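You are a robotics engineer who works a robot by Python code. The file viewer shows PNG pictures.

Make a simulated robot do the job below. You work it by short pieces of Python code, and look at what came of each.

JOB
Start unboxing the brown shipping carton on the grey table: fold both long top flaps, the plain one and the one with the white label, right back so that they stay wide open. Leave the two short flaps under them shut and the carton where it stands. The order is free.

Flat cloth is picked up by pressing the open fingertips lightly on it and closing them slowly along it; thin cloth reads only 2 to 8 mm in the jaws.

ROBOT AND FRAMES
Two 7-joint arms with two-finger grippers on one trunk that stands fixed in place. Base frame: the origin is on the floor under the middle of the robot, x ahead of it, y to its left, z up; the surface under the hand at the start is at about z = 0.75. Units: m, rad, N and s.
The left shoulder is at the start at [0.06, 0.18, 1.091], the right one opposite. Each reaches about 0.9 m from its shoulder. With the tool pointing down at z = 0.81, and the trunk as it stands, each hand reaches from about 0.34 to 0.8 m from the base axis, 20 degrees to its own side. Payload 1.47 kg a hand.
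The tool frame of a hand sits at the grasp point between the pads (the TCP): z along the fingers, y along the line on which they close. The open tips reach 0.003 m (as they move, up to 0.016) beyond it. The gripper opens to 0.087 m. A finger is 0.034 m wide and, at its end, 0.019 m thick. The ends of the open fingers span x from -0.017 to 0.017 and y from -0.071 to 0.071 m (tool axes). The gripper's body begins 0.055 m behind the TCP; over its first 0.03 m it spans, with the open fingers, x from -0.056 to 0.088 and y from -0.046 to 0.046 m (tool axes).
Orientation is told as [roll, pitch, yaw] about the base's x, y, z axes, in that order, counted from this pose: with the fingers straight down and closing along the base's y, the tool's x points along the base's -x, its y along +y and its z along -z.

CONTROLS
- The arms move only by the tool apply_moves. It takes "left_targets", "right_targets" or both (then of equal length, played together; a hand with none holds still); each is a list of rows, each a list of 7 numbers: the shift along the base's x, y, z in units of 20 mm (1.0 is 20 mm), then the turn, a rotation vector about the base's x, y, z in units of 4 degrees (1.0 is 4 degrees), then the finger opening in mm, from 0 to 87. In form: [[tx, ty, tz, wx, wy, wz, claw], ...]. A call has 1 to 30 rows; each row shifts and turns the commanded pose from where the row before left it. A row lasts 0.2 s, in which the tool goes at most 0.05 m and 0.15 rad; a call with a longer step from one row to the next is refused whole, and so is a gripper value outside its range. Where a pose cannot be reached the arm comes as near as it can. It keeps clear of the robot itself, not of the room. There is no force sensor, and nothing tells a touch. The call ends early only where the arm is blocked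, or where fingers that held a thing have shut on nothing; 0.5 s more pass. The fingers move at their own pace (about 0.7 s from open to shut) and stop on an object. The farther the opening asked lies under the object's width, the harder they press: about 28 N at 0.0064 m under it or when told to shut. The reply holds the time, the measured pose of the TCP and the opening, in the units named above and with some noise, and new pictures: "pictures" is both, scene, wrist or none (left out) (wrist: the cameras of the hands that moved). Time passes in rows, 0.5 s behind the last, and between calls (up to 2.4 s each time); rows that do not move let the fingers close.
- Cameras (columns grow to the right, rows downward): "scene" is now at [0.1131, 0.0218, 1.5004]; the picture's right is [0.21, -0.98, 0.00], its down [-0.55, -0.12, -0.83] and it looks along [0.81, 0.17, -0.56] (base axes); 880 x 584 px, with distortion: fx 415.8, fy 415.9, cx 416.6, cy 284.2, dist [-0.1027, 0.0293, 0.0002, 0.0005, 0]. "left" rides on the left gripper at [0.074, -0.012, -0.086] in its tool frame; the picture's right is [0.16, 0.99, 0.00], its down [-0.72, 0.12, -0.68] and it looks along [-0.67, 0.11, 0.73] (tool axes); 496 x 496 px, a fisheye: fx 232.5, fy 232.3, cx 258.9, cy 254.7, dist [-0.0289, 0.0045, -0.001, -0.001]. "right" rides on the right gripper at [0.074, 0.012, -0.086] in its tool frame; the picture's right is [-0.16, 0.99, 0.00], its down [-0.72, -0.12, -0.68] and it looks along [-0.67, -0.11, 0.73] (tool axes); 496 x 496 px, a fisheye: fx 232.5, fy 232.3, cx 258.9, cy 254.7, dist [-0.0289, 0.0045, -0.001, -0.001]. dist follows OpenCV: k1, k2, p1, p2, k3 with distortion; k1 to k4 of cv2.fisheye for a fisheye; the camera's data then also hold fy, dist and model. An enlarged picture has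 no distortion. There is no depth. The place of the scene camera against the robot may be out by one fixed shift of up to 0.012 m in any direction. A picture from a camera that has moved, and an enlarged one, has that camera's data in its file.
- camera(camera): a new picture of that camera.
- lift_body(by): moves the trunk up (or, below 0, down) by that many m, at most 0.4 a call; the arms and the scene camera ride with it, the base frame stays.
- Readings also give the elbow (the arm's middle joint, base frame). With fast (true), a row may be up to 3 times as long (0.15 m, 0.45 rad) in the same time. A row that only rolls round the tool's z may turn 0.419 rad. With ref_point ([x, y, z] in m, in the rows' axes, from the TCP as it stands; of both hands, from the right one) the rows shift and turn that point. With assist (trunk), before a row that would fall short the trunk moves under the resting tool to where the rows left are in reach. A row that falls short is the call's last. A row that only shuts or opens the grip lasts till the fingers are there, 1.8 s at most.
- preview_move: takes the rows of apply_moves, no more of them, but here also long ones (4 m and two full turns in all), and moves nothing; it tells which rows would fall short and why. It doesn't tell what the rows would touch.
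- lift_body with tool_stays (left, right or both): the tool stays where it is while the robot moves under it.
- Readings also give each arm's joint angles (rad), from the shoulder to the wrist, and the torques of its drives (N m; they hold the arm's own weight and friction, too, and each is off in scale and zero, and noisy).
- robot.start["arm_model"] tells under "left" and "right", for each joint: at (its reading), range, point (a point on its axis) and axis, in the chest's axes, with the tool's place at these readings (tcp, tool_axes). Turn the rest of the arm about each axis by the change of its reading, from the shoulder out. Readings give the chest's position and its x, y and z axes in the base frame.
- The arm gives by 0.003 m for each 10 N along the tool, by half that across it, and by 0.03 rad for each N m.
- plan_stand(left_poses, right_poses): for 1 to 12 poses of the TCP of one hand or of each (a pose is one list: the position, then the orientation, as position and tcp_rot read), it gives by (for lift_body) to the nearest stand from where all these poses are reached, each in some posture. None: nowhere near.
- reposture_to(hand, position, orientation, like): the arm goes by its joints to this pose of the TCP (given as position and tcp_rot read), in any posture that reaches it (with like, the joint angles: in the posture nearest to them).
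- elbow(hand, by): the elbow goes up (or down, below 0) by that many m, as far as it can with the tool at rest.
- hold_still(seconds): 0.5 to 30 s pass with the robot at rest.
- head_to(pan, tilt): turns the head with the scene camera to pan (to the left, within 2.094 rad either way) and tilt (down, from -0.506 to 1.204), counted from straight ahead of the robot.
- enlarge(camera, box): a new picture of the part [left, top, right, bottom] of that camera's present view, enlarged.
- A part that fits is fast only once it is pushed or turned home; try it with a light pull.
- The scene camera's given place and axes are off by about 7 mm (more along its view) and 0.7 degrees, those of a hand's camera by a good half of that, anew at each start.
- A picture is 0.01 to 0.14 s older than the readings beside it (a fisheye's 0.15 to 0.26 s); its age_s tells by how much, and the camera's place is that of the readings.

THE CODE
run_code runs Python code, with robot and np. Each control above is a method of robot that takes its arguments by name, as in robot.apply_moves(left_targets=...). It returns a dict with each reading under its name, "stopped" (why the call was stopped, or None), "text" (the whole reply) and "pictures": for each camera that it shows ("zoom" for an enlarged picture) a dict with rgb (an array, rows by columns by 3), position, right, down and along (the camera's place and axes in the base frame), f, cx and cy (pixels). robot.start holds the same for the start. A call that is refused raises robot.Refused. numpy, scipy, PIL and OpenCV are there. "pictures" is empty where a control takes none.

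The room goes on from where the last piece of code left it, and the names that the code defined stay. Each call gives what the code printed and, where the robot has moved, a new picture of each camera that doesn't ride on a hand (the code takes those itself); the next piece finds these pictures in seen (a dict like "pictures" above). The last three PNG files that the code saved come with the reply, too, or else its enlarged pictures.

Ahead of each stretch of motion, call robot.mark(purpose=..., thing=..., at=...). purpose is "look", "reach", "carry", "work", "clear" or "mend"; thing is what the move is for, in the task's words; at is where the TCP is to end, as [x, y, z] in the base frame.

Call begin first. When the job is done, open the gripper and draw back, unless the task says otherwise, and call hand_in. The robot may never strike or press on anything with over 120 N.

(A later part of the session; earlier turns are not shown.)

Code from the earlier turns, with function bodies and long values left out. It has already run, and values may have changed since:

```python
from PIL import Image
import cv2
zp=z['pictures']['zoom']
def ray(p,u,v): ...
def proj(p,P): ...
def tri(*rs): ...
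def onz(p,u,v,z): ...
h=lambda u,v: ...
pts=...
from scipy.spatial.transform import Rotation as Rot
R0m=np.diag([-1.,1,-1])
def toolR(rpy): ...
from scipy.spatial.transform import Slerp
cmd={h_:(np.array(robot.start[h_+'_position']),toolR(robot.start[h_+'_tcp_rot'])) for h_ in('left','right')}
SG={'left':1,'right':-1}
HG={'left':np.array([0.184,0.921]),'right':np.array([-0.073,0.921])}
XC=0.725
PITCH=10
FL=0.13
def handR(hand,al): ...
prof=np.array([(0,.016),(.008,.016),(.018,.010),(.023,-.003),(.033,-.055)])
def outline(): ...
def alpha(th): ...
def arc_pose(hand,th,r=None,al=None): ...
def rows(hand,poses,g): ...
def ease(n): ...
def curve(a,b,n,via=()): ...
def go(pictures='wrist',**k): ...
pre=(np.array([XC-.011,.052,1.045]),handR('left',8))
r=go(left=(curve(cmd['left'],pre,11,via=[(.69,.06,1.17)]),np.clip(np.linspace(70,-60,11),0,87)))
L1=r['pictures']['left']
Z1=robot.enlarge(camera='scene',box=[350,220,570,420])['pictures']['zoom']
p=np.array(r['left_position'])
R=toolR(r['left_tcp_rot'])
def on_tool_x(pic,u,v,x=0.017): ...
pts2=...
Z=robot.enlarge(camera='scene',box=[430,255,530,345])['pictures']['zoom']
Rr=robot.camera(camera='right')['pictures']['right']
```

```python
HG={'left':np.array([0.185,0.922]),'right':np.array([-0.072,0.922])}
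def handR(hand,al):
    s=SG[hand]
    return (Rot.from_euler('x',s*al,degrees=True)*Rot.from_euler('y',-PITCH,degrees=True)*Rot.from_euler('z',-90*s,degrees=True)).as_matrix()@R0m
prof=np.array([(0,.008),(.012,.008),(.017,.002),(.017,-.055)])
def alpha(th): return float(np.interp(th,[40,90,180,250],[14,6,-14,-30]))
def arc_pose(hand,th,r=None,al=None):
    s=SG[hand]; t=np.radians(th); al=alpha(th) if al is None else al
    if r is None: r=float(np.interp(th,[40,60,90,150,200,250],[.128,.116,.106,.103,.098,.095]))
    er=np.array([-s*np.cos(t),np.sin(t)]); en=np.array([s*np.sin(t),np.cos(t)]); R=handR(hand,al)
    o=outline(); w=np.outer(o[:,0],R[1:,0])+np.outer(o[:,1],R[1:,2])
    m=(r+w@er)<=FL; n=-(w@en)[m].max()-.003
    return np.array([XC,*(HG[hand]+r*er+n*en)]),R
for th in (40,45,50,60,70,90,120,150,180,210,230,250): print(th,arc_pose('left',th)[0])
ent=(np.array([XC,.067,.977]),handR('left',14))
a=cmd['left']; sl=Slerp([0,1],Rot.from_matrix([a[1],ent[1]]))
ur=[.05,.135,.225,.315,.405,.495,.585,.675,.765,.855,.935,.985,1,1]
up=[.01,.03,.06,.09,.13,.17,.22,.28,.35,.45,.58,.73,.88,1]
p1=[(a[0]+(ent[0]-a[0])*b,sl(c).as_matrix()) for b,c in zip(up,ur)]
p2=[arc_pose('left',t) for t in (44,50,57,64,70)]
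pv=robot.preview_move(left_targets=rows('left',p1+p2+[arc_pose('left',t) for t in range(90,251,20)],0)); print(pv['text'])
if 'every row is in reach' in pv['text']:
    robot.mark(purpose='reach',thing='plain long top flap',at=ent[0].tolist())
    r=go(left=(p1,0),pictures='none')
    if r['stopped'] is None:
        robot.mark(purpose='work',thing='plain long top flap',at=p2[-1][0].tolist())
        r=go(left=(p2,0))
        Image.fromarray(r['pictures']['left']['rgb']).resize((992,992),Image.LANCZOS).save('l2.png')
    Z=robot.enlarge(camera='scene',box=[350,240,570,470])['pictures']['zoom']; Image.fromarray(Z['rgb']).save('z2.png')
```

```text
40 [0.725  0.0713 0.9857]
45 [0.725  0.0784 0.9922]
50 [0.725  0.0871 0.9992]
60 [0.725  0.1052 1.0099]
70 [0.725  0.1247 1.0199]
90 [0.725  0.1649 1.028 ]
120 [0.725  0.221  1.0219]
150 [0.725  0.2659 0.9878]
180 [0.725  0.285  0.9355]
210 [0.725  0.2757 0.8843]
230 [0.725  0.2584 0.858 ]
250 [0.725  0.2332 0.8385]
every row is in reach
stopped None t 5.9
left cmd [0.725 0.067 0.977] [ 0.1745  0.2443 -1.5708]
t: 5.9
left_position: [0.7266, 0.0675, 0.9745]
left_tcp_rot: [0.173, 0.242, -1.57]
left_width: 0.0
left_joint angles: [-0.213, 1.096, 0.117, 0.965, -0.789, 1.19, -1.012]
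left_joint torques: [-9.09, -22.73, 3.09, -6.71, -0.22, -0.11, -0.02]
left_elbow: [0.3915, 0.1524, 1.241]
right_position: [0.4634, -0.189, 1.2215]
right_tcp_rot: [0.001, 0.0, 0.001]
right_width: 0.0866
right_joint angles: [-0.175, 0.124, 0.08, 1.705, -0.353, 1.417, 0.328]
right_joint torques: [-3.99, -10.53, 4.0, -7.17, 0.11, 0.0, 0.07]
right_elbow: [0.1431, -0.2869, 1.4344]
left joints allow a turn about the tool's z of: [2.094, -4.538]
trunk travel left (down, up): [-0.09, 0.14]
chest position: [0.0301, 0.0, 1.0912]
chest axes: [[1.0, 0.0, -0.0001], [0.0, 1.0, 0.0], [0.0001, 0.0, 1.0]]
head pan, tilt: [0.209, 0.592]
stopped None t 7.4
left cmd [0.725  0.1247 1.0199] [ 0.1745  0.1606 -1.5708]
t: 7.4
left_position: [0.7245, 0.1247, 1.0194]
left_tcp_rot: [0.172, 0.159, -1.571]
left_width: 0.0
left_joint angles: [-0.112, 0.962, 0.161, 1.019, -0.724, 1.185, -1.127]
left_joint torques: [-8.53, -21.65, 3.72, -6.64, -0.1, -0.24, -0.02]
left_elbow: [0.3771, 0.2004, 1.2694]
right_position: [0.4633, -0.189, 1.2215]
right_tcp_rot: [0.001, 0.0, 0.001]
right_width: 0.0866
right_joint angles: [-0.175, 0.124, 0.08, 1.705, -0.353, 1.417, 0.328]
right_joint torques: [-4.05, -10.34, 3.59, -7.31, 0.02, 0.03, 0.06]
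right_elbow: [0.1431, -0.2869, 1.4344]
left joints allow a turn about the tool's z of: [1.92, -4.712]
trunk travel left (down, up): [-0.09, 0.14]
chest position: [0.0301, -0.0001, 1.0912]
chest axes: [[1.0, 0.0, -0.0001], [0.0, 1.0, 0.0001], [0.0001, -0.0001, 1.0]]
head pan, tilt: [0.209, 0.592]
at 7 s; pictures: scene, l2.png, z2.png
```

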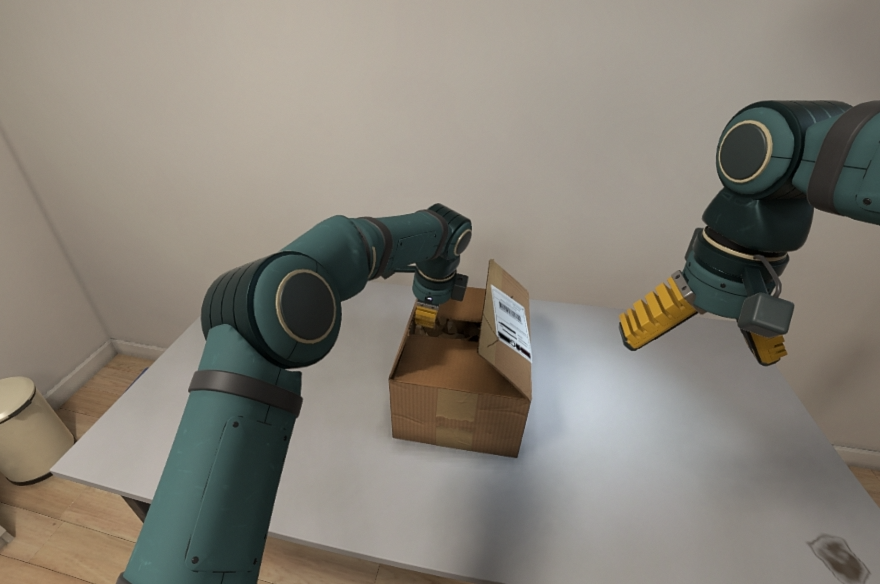

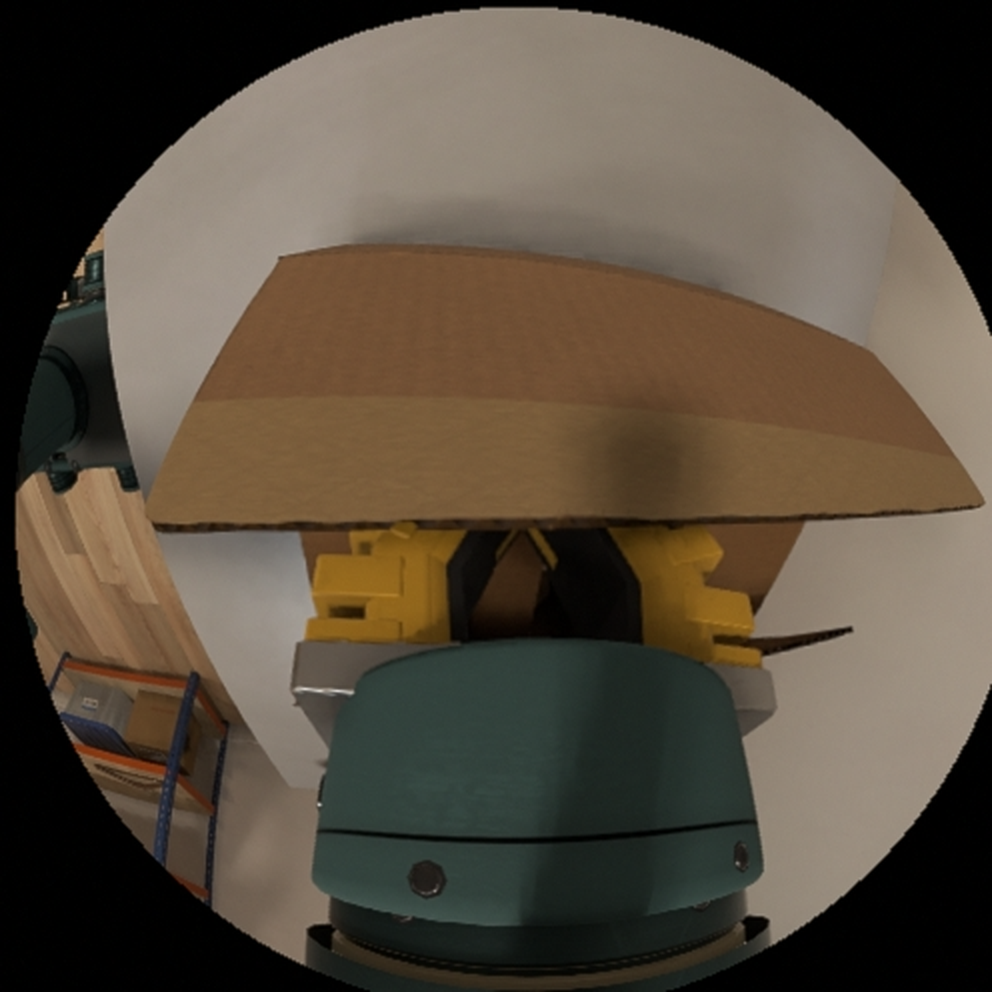

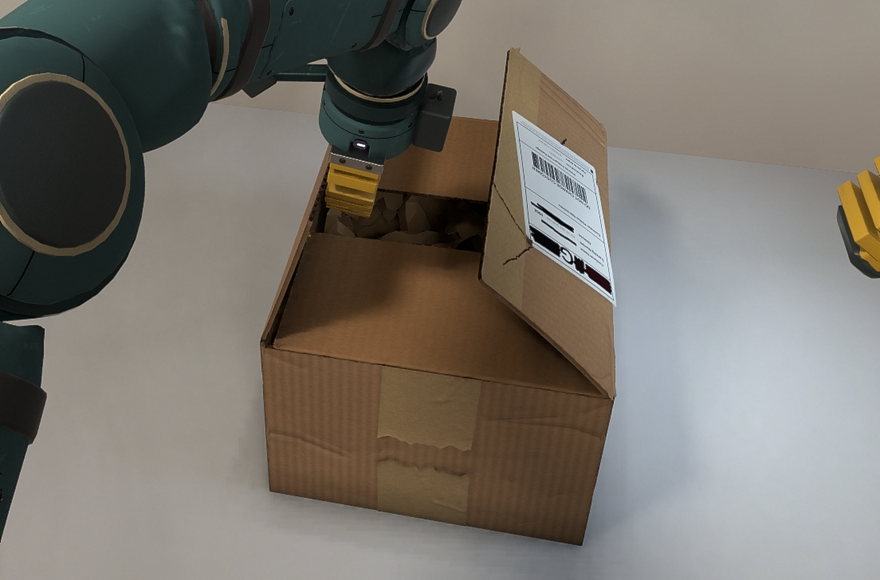

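```python
def go(pictures='wrist',**k):
    r=robot.apply_moves(pictures=pictures,**{h_+'_targets':rows(h_,*v) for h_,v in k.items()})
    print('stopped',r['stopped'],'t',r['t'])
    for h_,v in k.items():
        cmd[h_]=v[0][-1]
        print(h_,'cmd',cmd[h_][0],'meas',r[h_+'_position'],r[h_+'_tcp_rot'],'q',r[h_+'_joint angles'],'tau',r[h_+'_joint torques'],'elbow',r[h_+'_elbow'])
    if r['stopped']: print(r['text'])
    return r
def look(hand,box=[300,240,620,470]):
    W=robot.camera(camera=hand)['pictures'][hand]; Image.fromarray(W['rgb']).resize((992,992),Image.LANCZOS).save('w.png')
    Z=robot.enlarge(camera='scene',box=box)['pictures']['zoom']; im=Z['rgb'].copy()
    for uv in [(270,491),(582,545),(261,342),(613,400)]:
        o,d=ray(zp,*uv); u,v=proj(Z,o+d*.85)[0]; cv2.circle(im,(int(round(u)),int(round(v))),5,(255,0,0),1)
    Image.fromarray(im).save('z.png'); return W,Z
ps=[arc_pose('left',t) for t in (76,84,93,102,111,120,129,137,143)]
robot.mark(purpose='work',thing='plain long top flap',at=ps[-1][0].tolist())
r=go(left=(ps,0),pictures='none'); W,Z=look('left')
```

```text
stopped None t 9.6
left cmd [0.725  0.2573 0.9977] meas [0.725, 0.2574, 0.9971] [0.172, -0.102, -1.571] q [0.25, 0.906, 0.328, 1.031, -0.557, 1.091, -1.431] tau [-8.17, -21.86, 4.76, -5.94, 0.2, -0.34, -0.07] elbow [0.3628, 0.3092, 1.2557]
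at 10 s; pictures: scene, w.png, z.png
```

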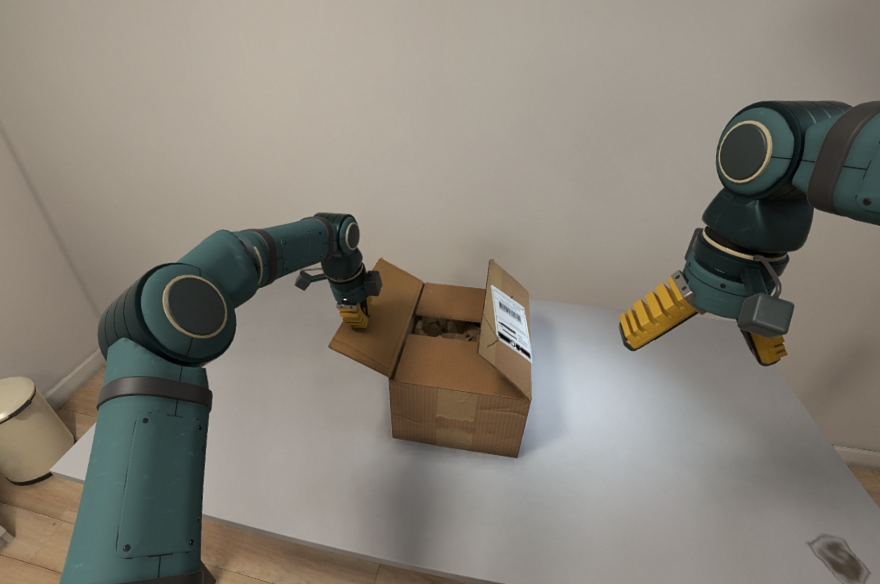

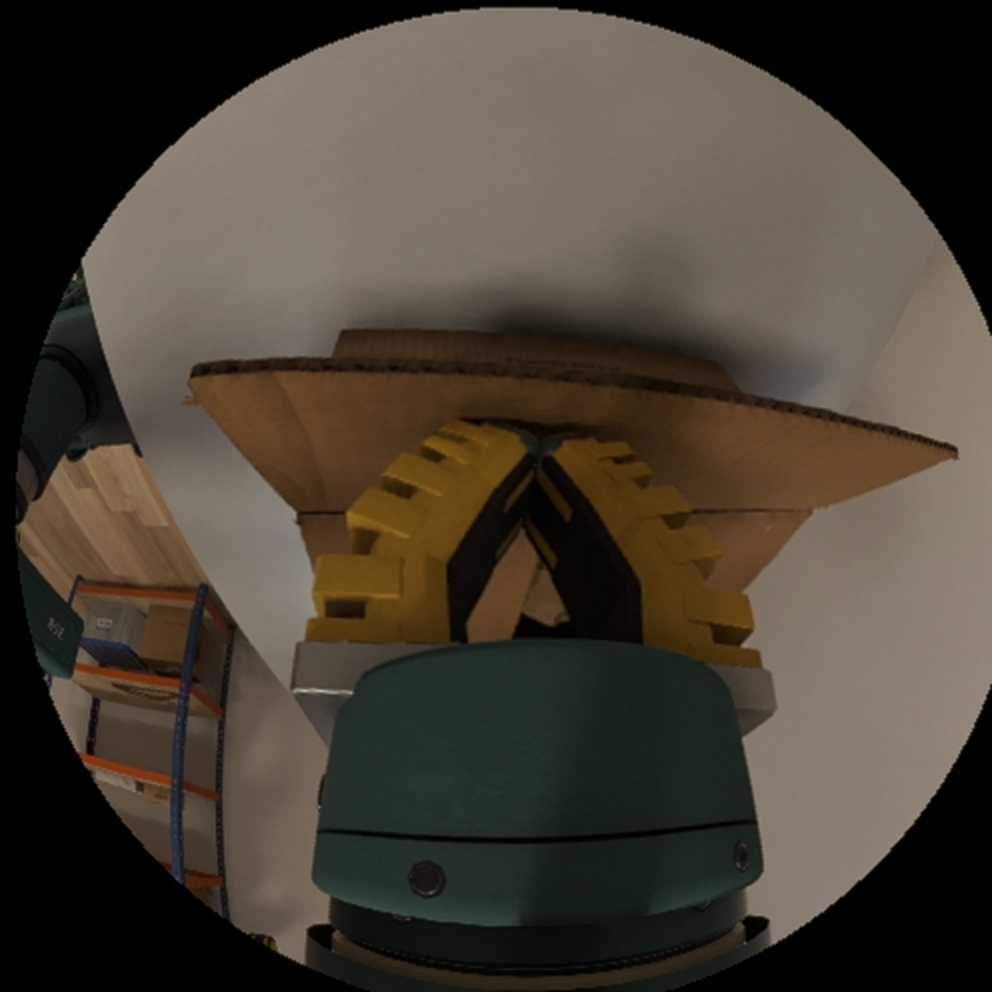

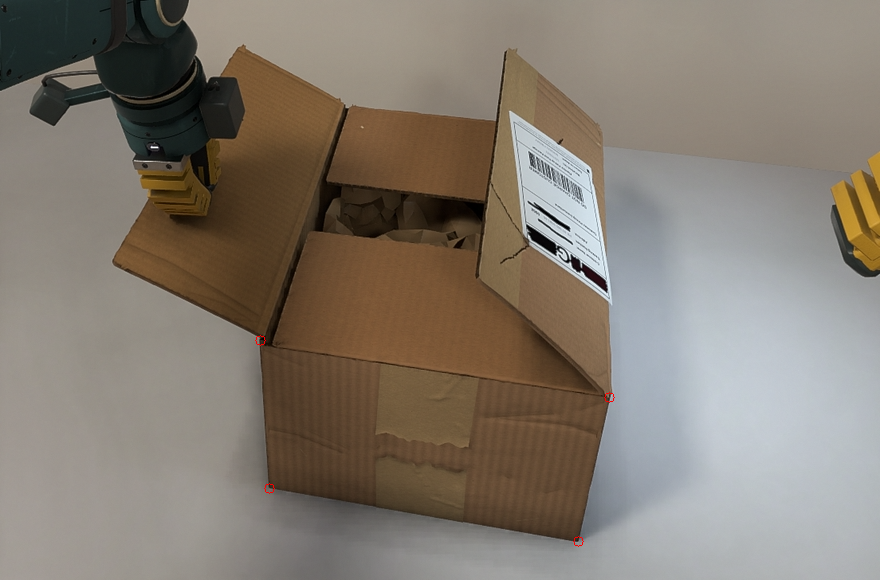

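```python
def flap_angle(hand,pic,u,v,x=0.646):
    o,d=ray(pic,u,v); P=o+d*(x-o[0])/d[0]; w=P[1:]-HG[hand]
    return round(float(np.degrees(np.arctan2(w[1],-SG[hand]*w[0]))%360),1), round(float(np.linalg.norm(w)),4)
print(flap_angle('left',Z,113,263), tri(ray(Z,113,263),ray(W,*h(190,375))))
ps=[arc_pose('left',t) for t in (149,157,166,175,183,190,196,200)]
robot.mark(purpose='work',thing='plain long top flap',at=ps[-1][0].tolist())
r=go(left=(ps,0),pictures='none'); W,Z=look('left')
```

```text
(158.7, 0.128) (array([0.6382, 0.2911, 0.9821]), [0.0081, 0.0081])
stopped None t 11.7
left cmd [0.725  0.2809 0.899 ] meas [0.7242, 0.2823, 0.8993] [0.172, -0.324, -1.57] q [0.433, 1.068, 0.426, 0.983, -0.428, 0.99, -1.611] tau [-8.64, -22.74, 5.37, -4.79, 0.4, -0.25, -0.04] elbow [0.3717, 0.3483, 1.1827]
at 12 s; pictures: scene, w.png, z.png
```

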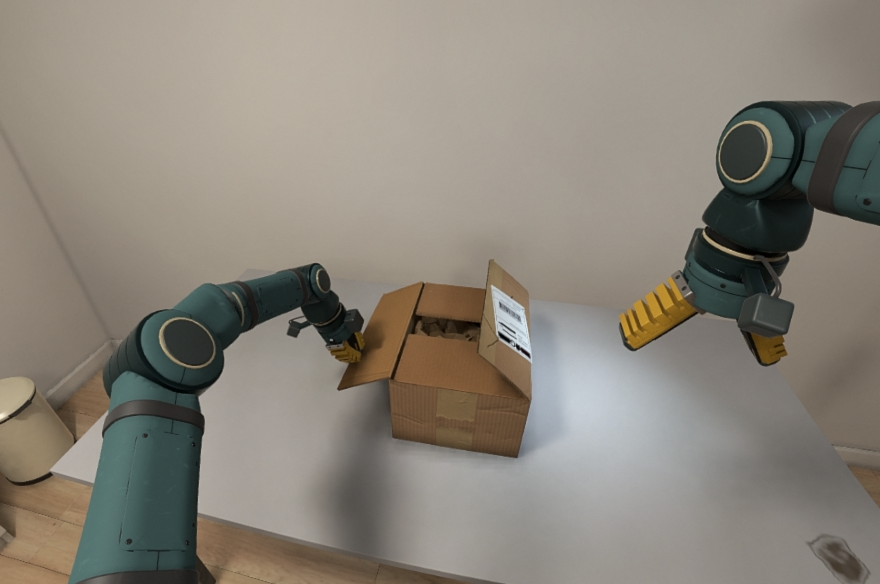

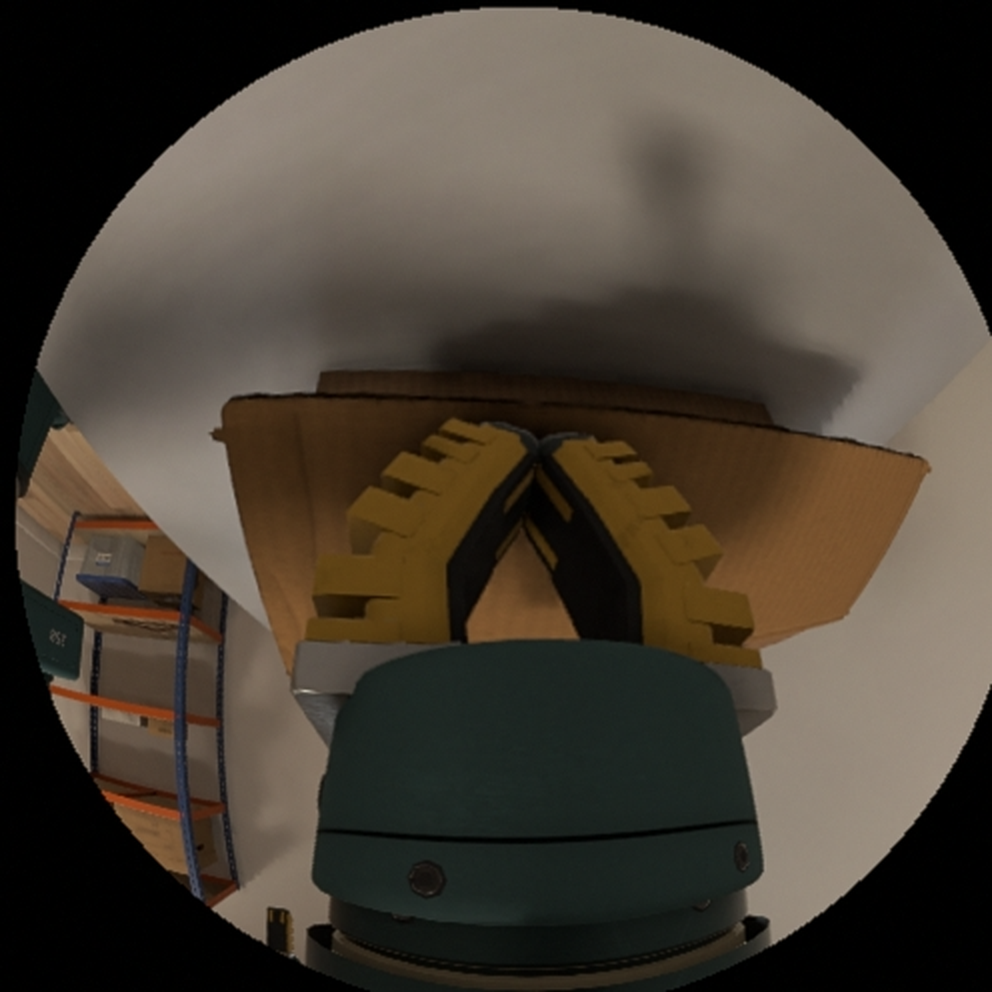

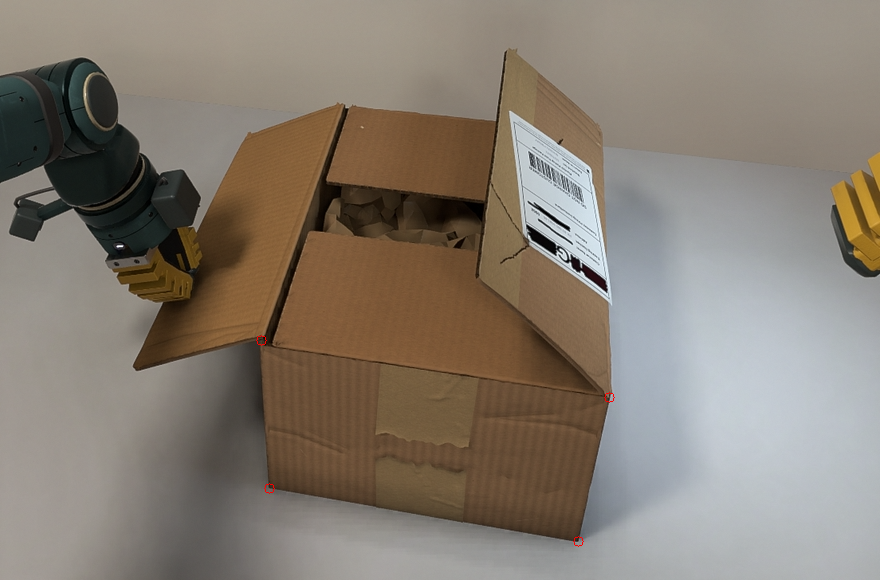

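```python
print(flap_angle('left',Z,134,367), flap_angle('left',Z,248,133,x=.973))
print(tri(ray(Z,134,367),ray(W,*h(224,402))), tri(ray(Z,248,133),ray(W,*h(926,460))))
print(tri(ray(Z,343,104),ray(W,*h(850,616))))
print(flap_angle('left',W,*h(224,402)),flap_angle('left',W,*h(926,460),x=.973))
Rr=robot.enlarge(camera='right',box=[380,120,496,270])['pictures']['zoom']; Image.fromarray(Rr['rgb']).resize((992,992),Image.LANCZOS).save('r1.png')
print(W['position'],Z['position'])
```

```text
(211.0, 0.1345) (206.9, 0.1214)
(array([0.6389, 0.2894, 0.8695]), [0.0071, 0.0071]) (array([0.9544, 0.2862, 0.877 ]), [0.0035, 0.0035])
(array([0.9595, 0.1861, 0.9297]), [0.0011, 0.0011])
(204.4, 0.1138) (210.3, 0.1068)
[0.6974 0.3777 0.954 ] [0.113  0.0218 1.5006]
at 12 s; pictures: r1.png
```

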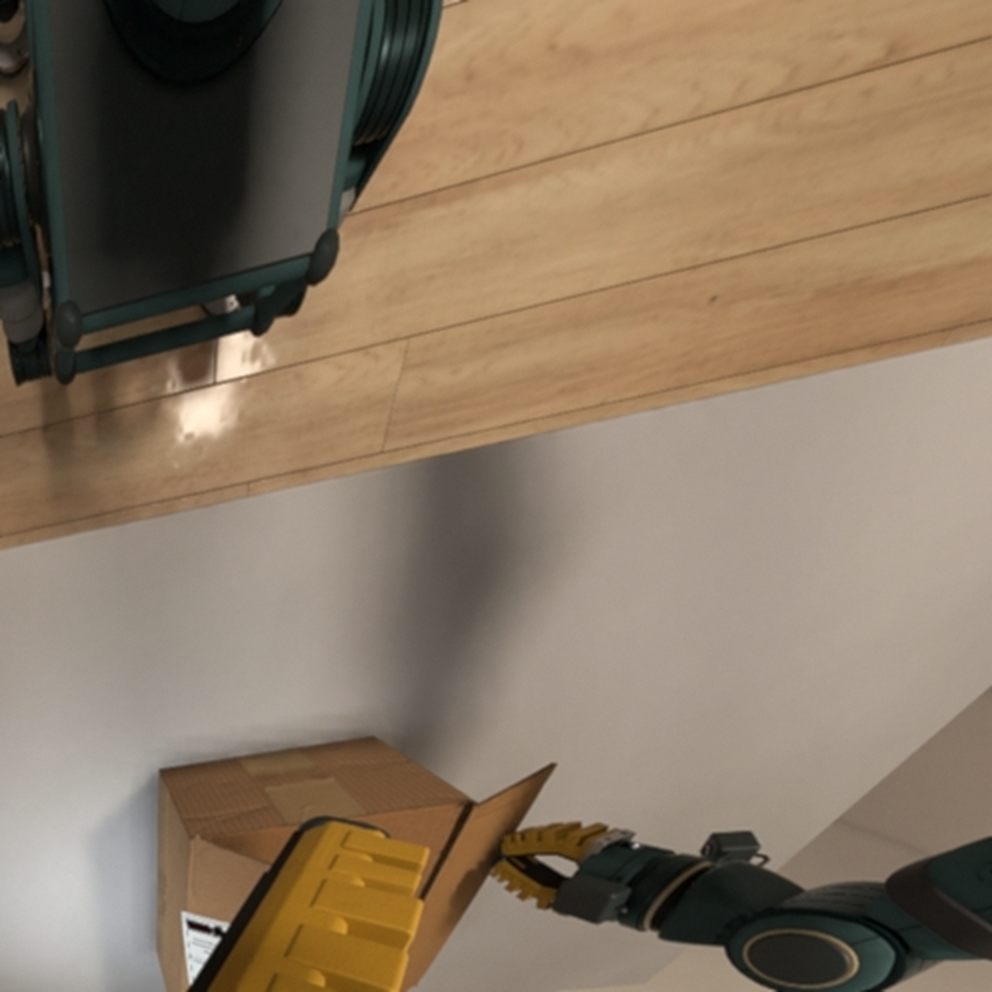

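```python
ZB=[300,240,620,470]; Zref=Z
def shift(Znew,box=(440,370,630,560)):
    g=lambda p:cv2.cvtColor(p['rgb'],cv2.COLOR_RGB2GRAY)
    t=g(Zref)[box[1]:box[3],box[0]:box[2]]; m=cv2.matchTemplate(g(Znew),t,cv2.TM_CCOEFF_NORMED); _,c,_,l=cv2.minMaxLoc(m)
    return l[0]-box[0],l[1]-box[1],round(c,3)
rr=lambda t:float(np.interp(t,[200,235],[.098,.088]))
robot.mark(purpose='work',thing='plain long top flap',at=arc_pose('left',235,rr(235))[0].tolist())
for seg in [(204,210,215),(220,226,231,235)]:
    r=go(left=([arc_pose('left',t,rr(t)) for t in seg],0),pictures='none')
    sh=shift(robot.enlarge(camera='scene',box=ZB)['pictures']['zoom']); print(sh)
    if r['stopped'] or abs(sh[0])+abs(sh[1])>3: break
W,Z=look('left')
```

```text
stopped None t 12.7
left cmd [0.725  0.2694 0.8792] meas [0.7261, 0.2714, 0.8789] [0.17, -0.378, -1.57] q [0.45, 1.114, 0.45, 0.972, -0.401, 0.969, -1.632] tau [-9.61, -22.76, 6.33, -4.93, 0.64, -0.26, -0.08] elbow [0.3756, 0.3502, 1.1662]
(0, 0, 0.999)
stopped None t 13.9
left cmd [0.725  0.2483 0.8589] meas [0.726, 0.2472, 0.8597] [0.169, -0.461, -1.568] q [0.468, 1.162, 0.489, 0.972, -0.363, 0.944, -1.653] tau [-9.72, -22.26, 6.34, -4.33, 0.69, -0.02, -0.01] elbow [0.3754, 0.3515, 1.1493]
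(0, 0, 0.999)
at 14 s; pictures: scene, w.png, z.png
```

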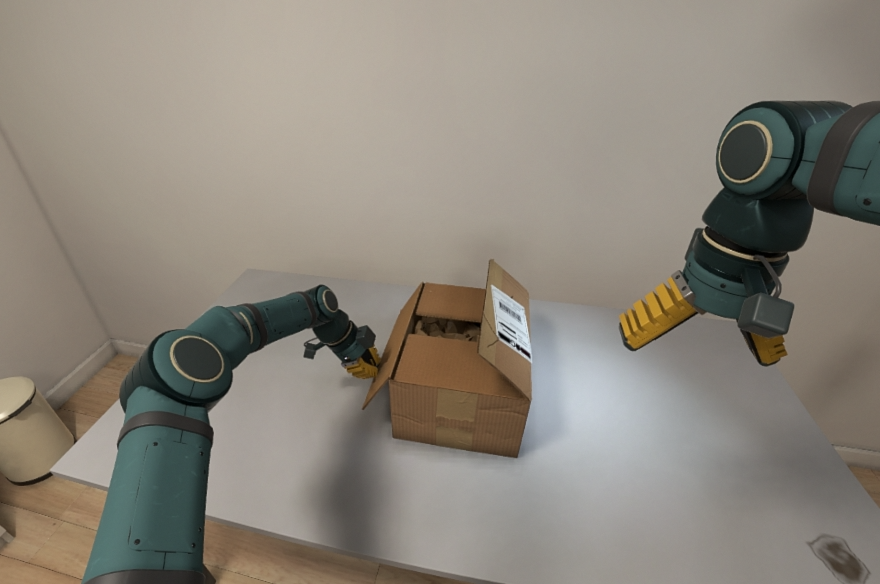

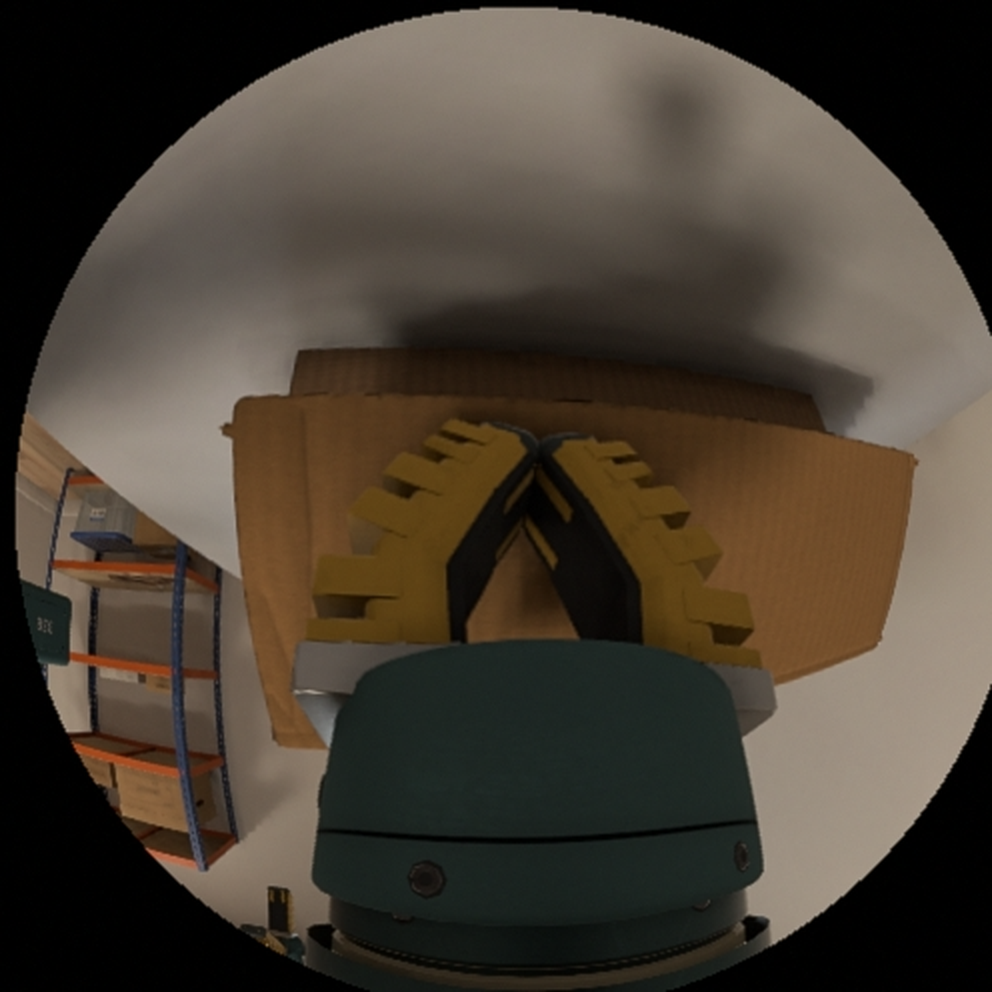

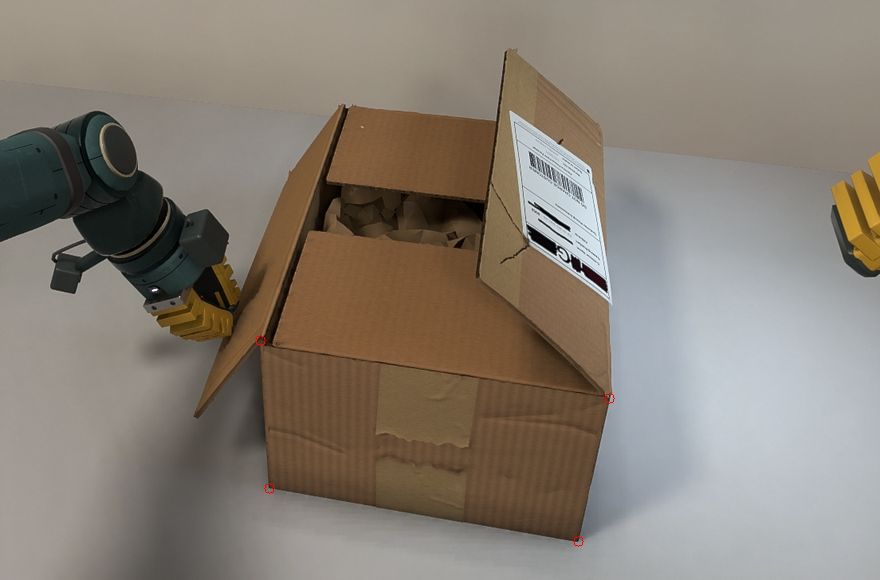

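```python
print(flap_angle('left',Z,195,415,x=.640))
ps=[arc_pose('left',t,rr(t)) for t in (231,222,211,199,187)]+[(np.array([.722,.291,.945]),handR('left',-14)),(np.array([.718,.297,.965]),handR('left',-12)),(np.array([.715,.300,.977]),handR('left',-11))]
robot.mark(purpose='clear',thing='plain long top flap',at=ps[-1][0].tolist())
r=go(left=(ps,0),pictures='none'); W,Z=look('left')
```

```text
(240.0, 0.1262)
stopped None t 15.9
left cmd [0.715 0.3   0.977] meas [0.7149, 0.2995, 0.9772] [0.173, -0.191, -1.575] q [0.368, 0.911, 0.367, 1.038, -0.476, 1.066, -1.55] tau [-8.53, -22.37, 4.96, -5.91, 0.3, -0.24, -0.02] elbow [0.353, 0.3373, 1.2421]
at 16 s; pictures: scene, w.png, z.png
```

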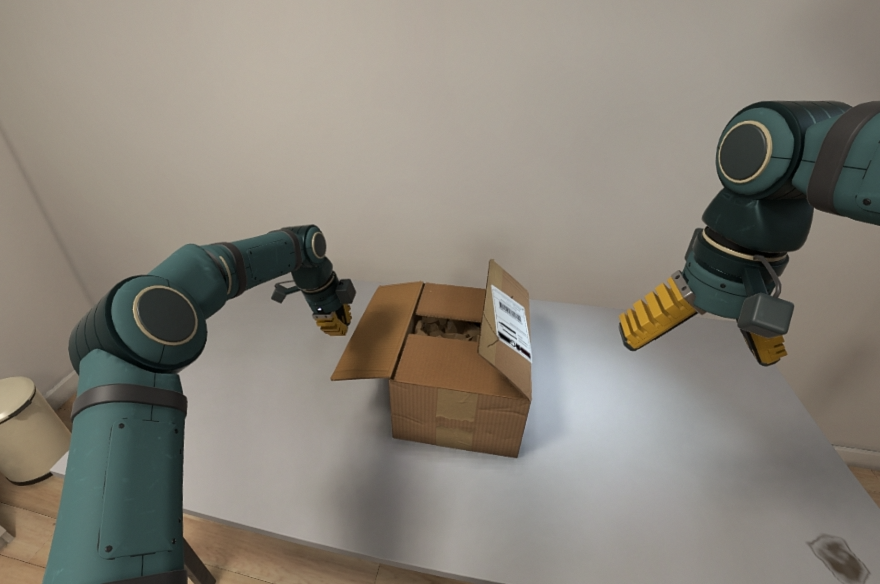

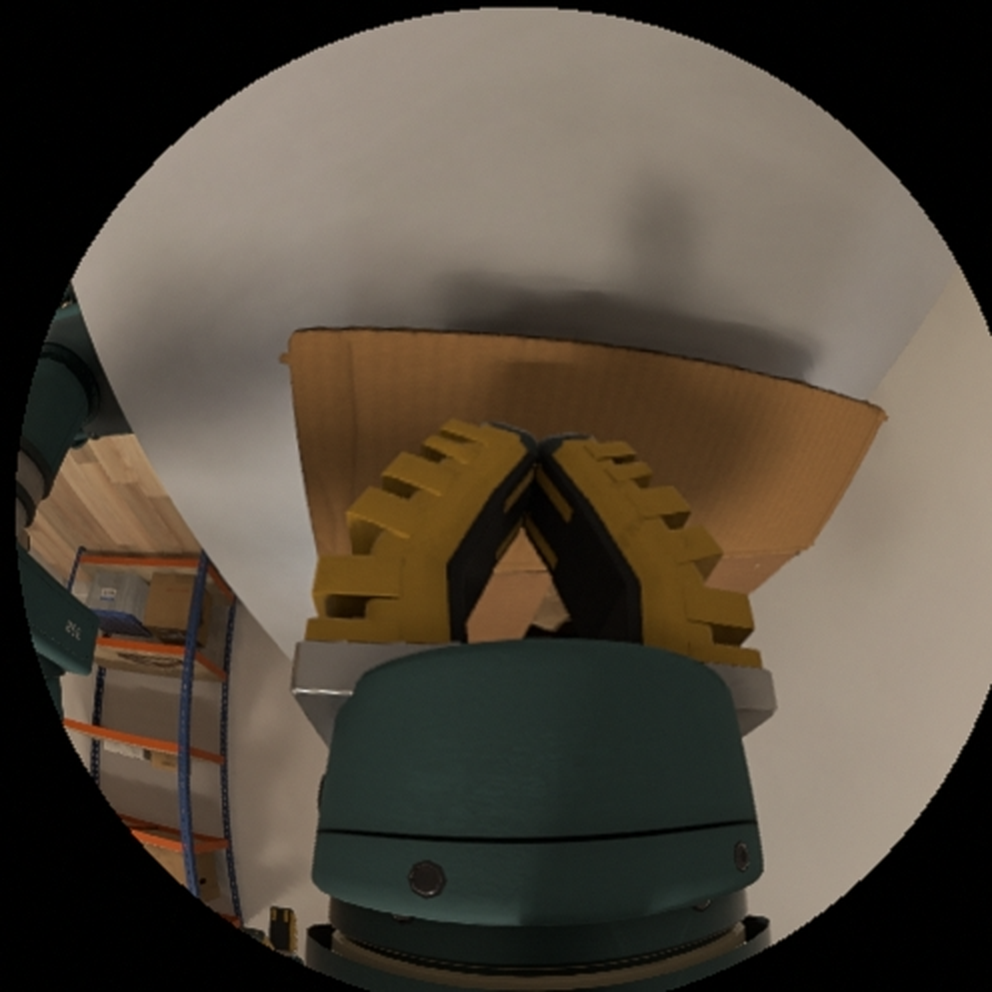

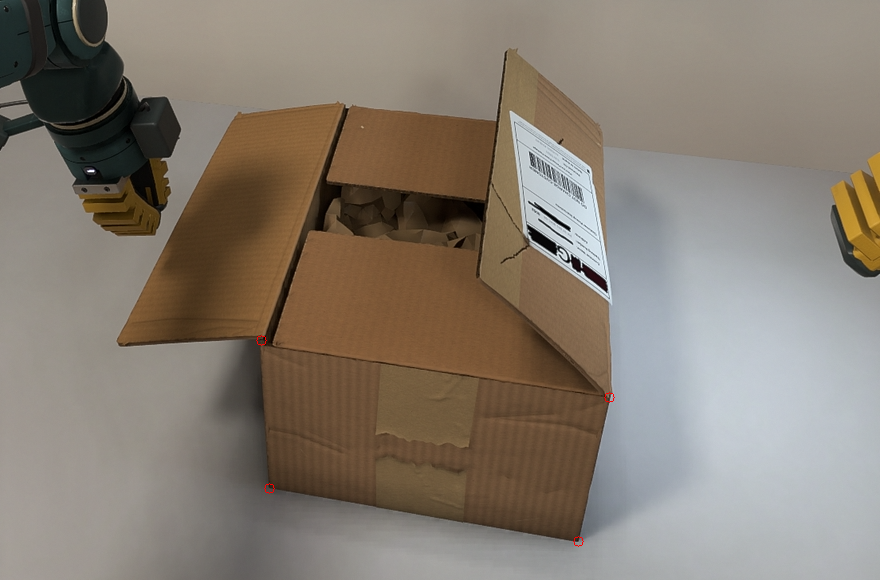

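```python
print(flap_angle('left',Z,118,343,x=.640))
back=(np.array([.60,.35,1.09]),handR('left',-8))
robot.mark(purpose='clear',thing='plain long top flap',at=back[0].tolist())
r=go(left=(curve(cmd['left'],back,7,via=[(.69,.32,1.06)]),[10,30,55,75,87,87,87]),pictures='none')
entR=(np.array([XC,.056,.980]),handR('right',14))
p1=curve(cmd['right'],entR,17,via=[(.60,-.02,1.20),(.715,.085,1.12)])
for q,_ in p1[-8:]: print(q)
pv=robot.preview_move(right_targets=rows('right',p1+[arc_pose('right',t) for t in range(55,236,20)],0)); print(pv['text'])
if 'every row is in reach' in pv['text']:
    robot.mark(purpose='reach',thing='long top flap with the white label',at=entR[0].tolist())
    r=go(right=(p1,np.clip(np.linspace(78,-80,17),0,87)),pictures='none')
W,Z=look('right')
```

```text
(196.3, 0.1283)
stopped None t 17.6
left cmd [0.6  0.35 1.09] meas [0.5988, 0.35, 1.0886] [0.176, -0.141, -1.577] q [0.515, 0.469, 0.403, 1.449, -0.398, 1.073, -1.606] tau [-7.1, -17.74, 4.95, -6.47, 0.25, -0.22, -0.06] elbow [0.2341, 0.3641, 1.3523]
[0.6752 0.0369 1.1106]
[0.6926 0.0497 1.0854]
[0.7058 0.0573 1.0598]
[0.7149 0.0605 1.0353]
[0.7204 0.0605 1.0134]
[0.7234 0.0587 0.9958]
[0.7247 0.0568 0.9842]
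[0.725 0.056 0.98 ]
every row is in reach
stopped None t 21.5
right cmd [0.725 0.056 0.98 ] meas [0.7251, 0.0561, 0.9799] [-0.177, 0.24, 1.571] q [-0.384, 1.351, 0.173, 0.55, -0.792, 1.403, -0.993] tau [-8.03, -25.98, 2.55, -7.06, -0.32, -0.06, 0.05] elbow [0.3966, -0.0585, 1.1803]
at 21 s; pictures: scene, w.png, z.png
```

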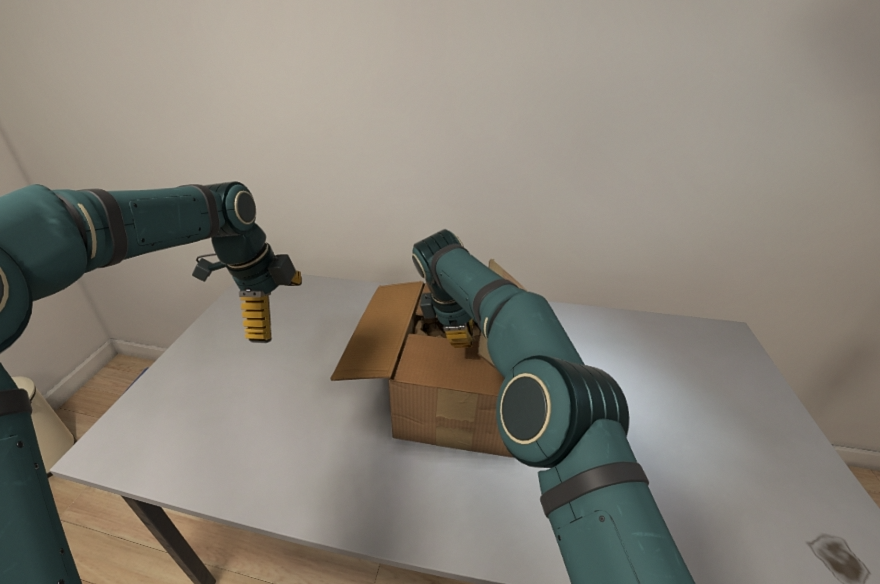

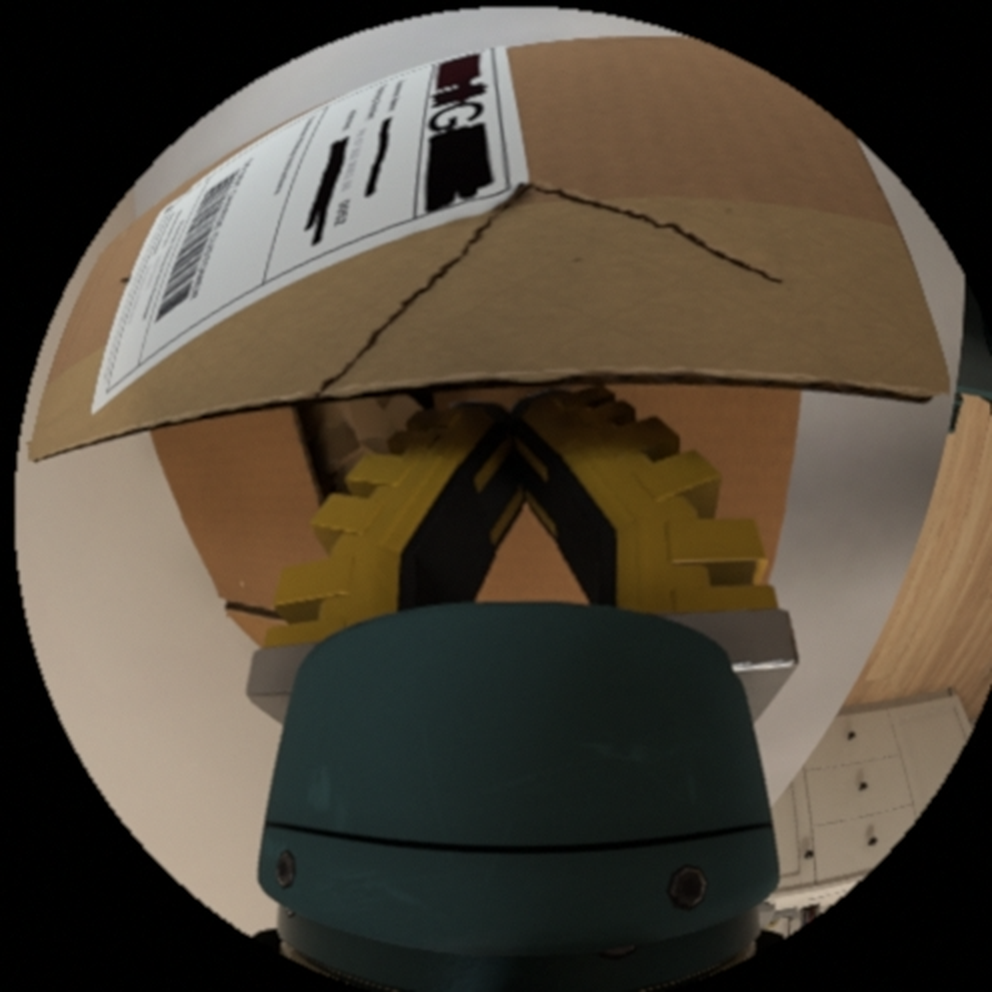

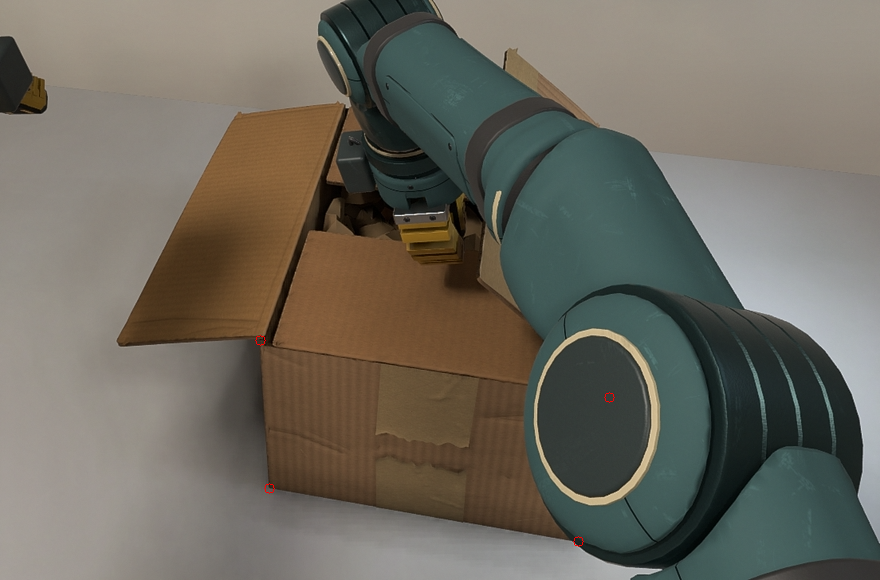

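```python
HG['right']=np.array([-0.070,0.924])
ps=[arc_pose('right',t) for t in (40,46,53,61,70,79,88,97,106,115,124,133,141,147)]
robot.mark(purpose='work',thing='long top flap with the white label',at=ps[-1][0].tolist())
r=go(right=(ps,0),pictures='none'); W,Z=look('right'); print(shift(Z,(250,350,450,520)))
```

```text
stopped None t 24.7
right cmd [ 0.725  -0.1474  0.9942] meas [0.7255, -0.1483, 0.995] [-0.18, -0.114, 1.573] q [0.113, 0.944, 0.36, 1.089, -0.625, 1.056, -1.22] tau [-8.01, -22.63, 5.53, -6.42, 0.05, -0.22, -0.06] elbow [0.3767, -0.2649, 1.2572]
(1, 1, 0.921)
at 25 s; pictures: scene, w.png, z.png
```

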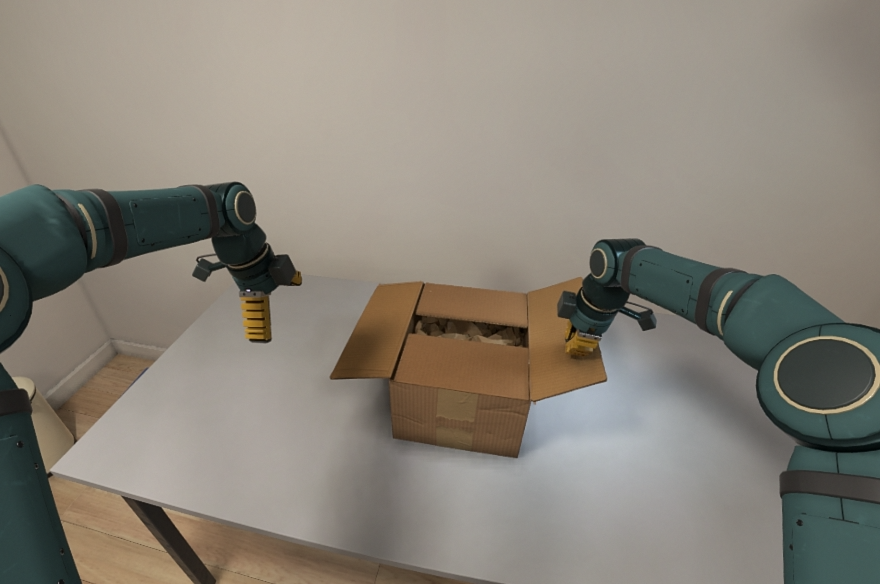

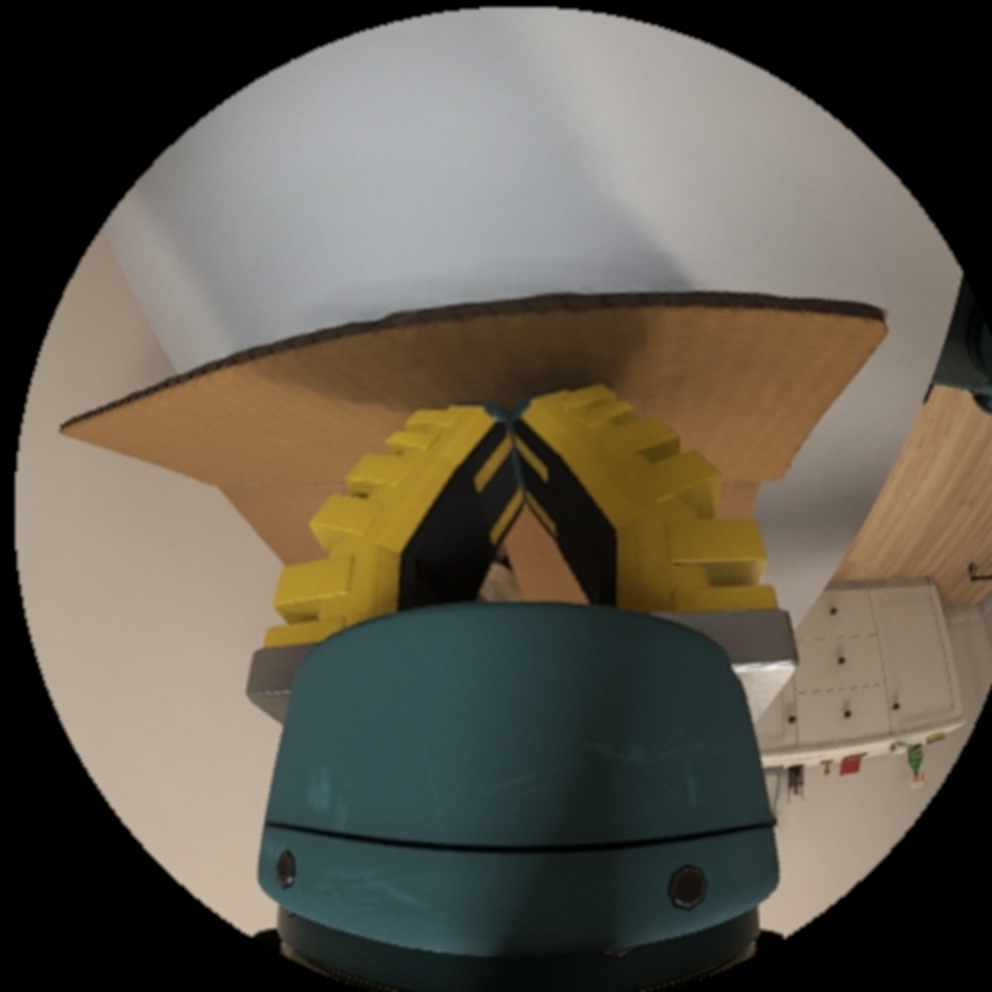

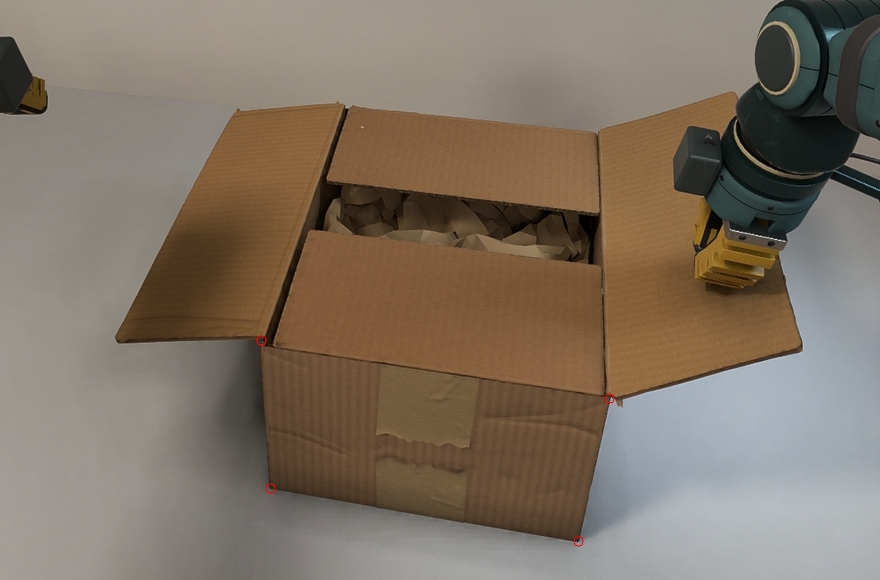

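```python
print(flap_angle('right',Z,802,349,x=.646))
HG['right']=np.array([-0.073,0.922])
ps=[arc_pose('right',t,None if t<=200 else rr(t)) for t in (152,160,169,178,187,196,205,214,222,229,234,236)]
robot.mark(purpose='work',thing='long top flap with the white label',at=ps[-1][0].tolist())
r=go(right=(ps,0),pictures='none'); W,Z=look('right'); print(shift(Z,(250,350,450,520)))
```

```text
(153.5, 0.1376)
stopped None t 27.5
right cmd [ 0.725  -0.1353  0.8578] meas [0.7258, -0.1358, 0.8591] [-0.178, -0.466, 1.573] q [0.346, 1.173, 0.513, 1.103, -0.464, 0.803, -1.424] tau [-8.43, -22.31, 6.96, -3.72, 0.36, -0.25, 0.02] elbow [0.3941, -0.3102, 1.1595]
(1, 1, 0.908)
at 27 s; pictures: scene, w.png, z.png
```

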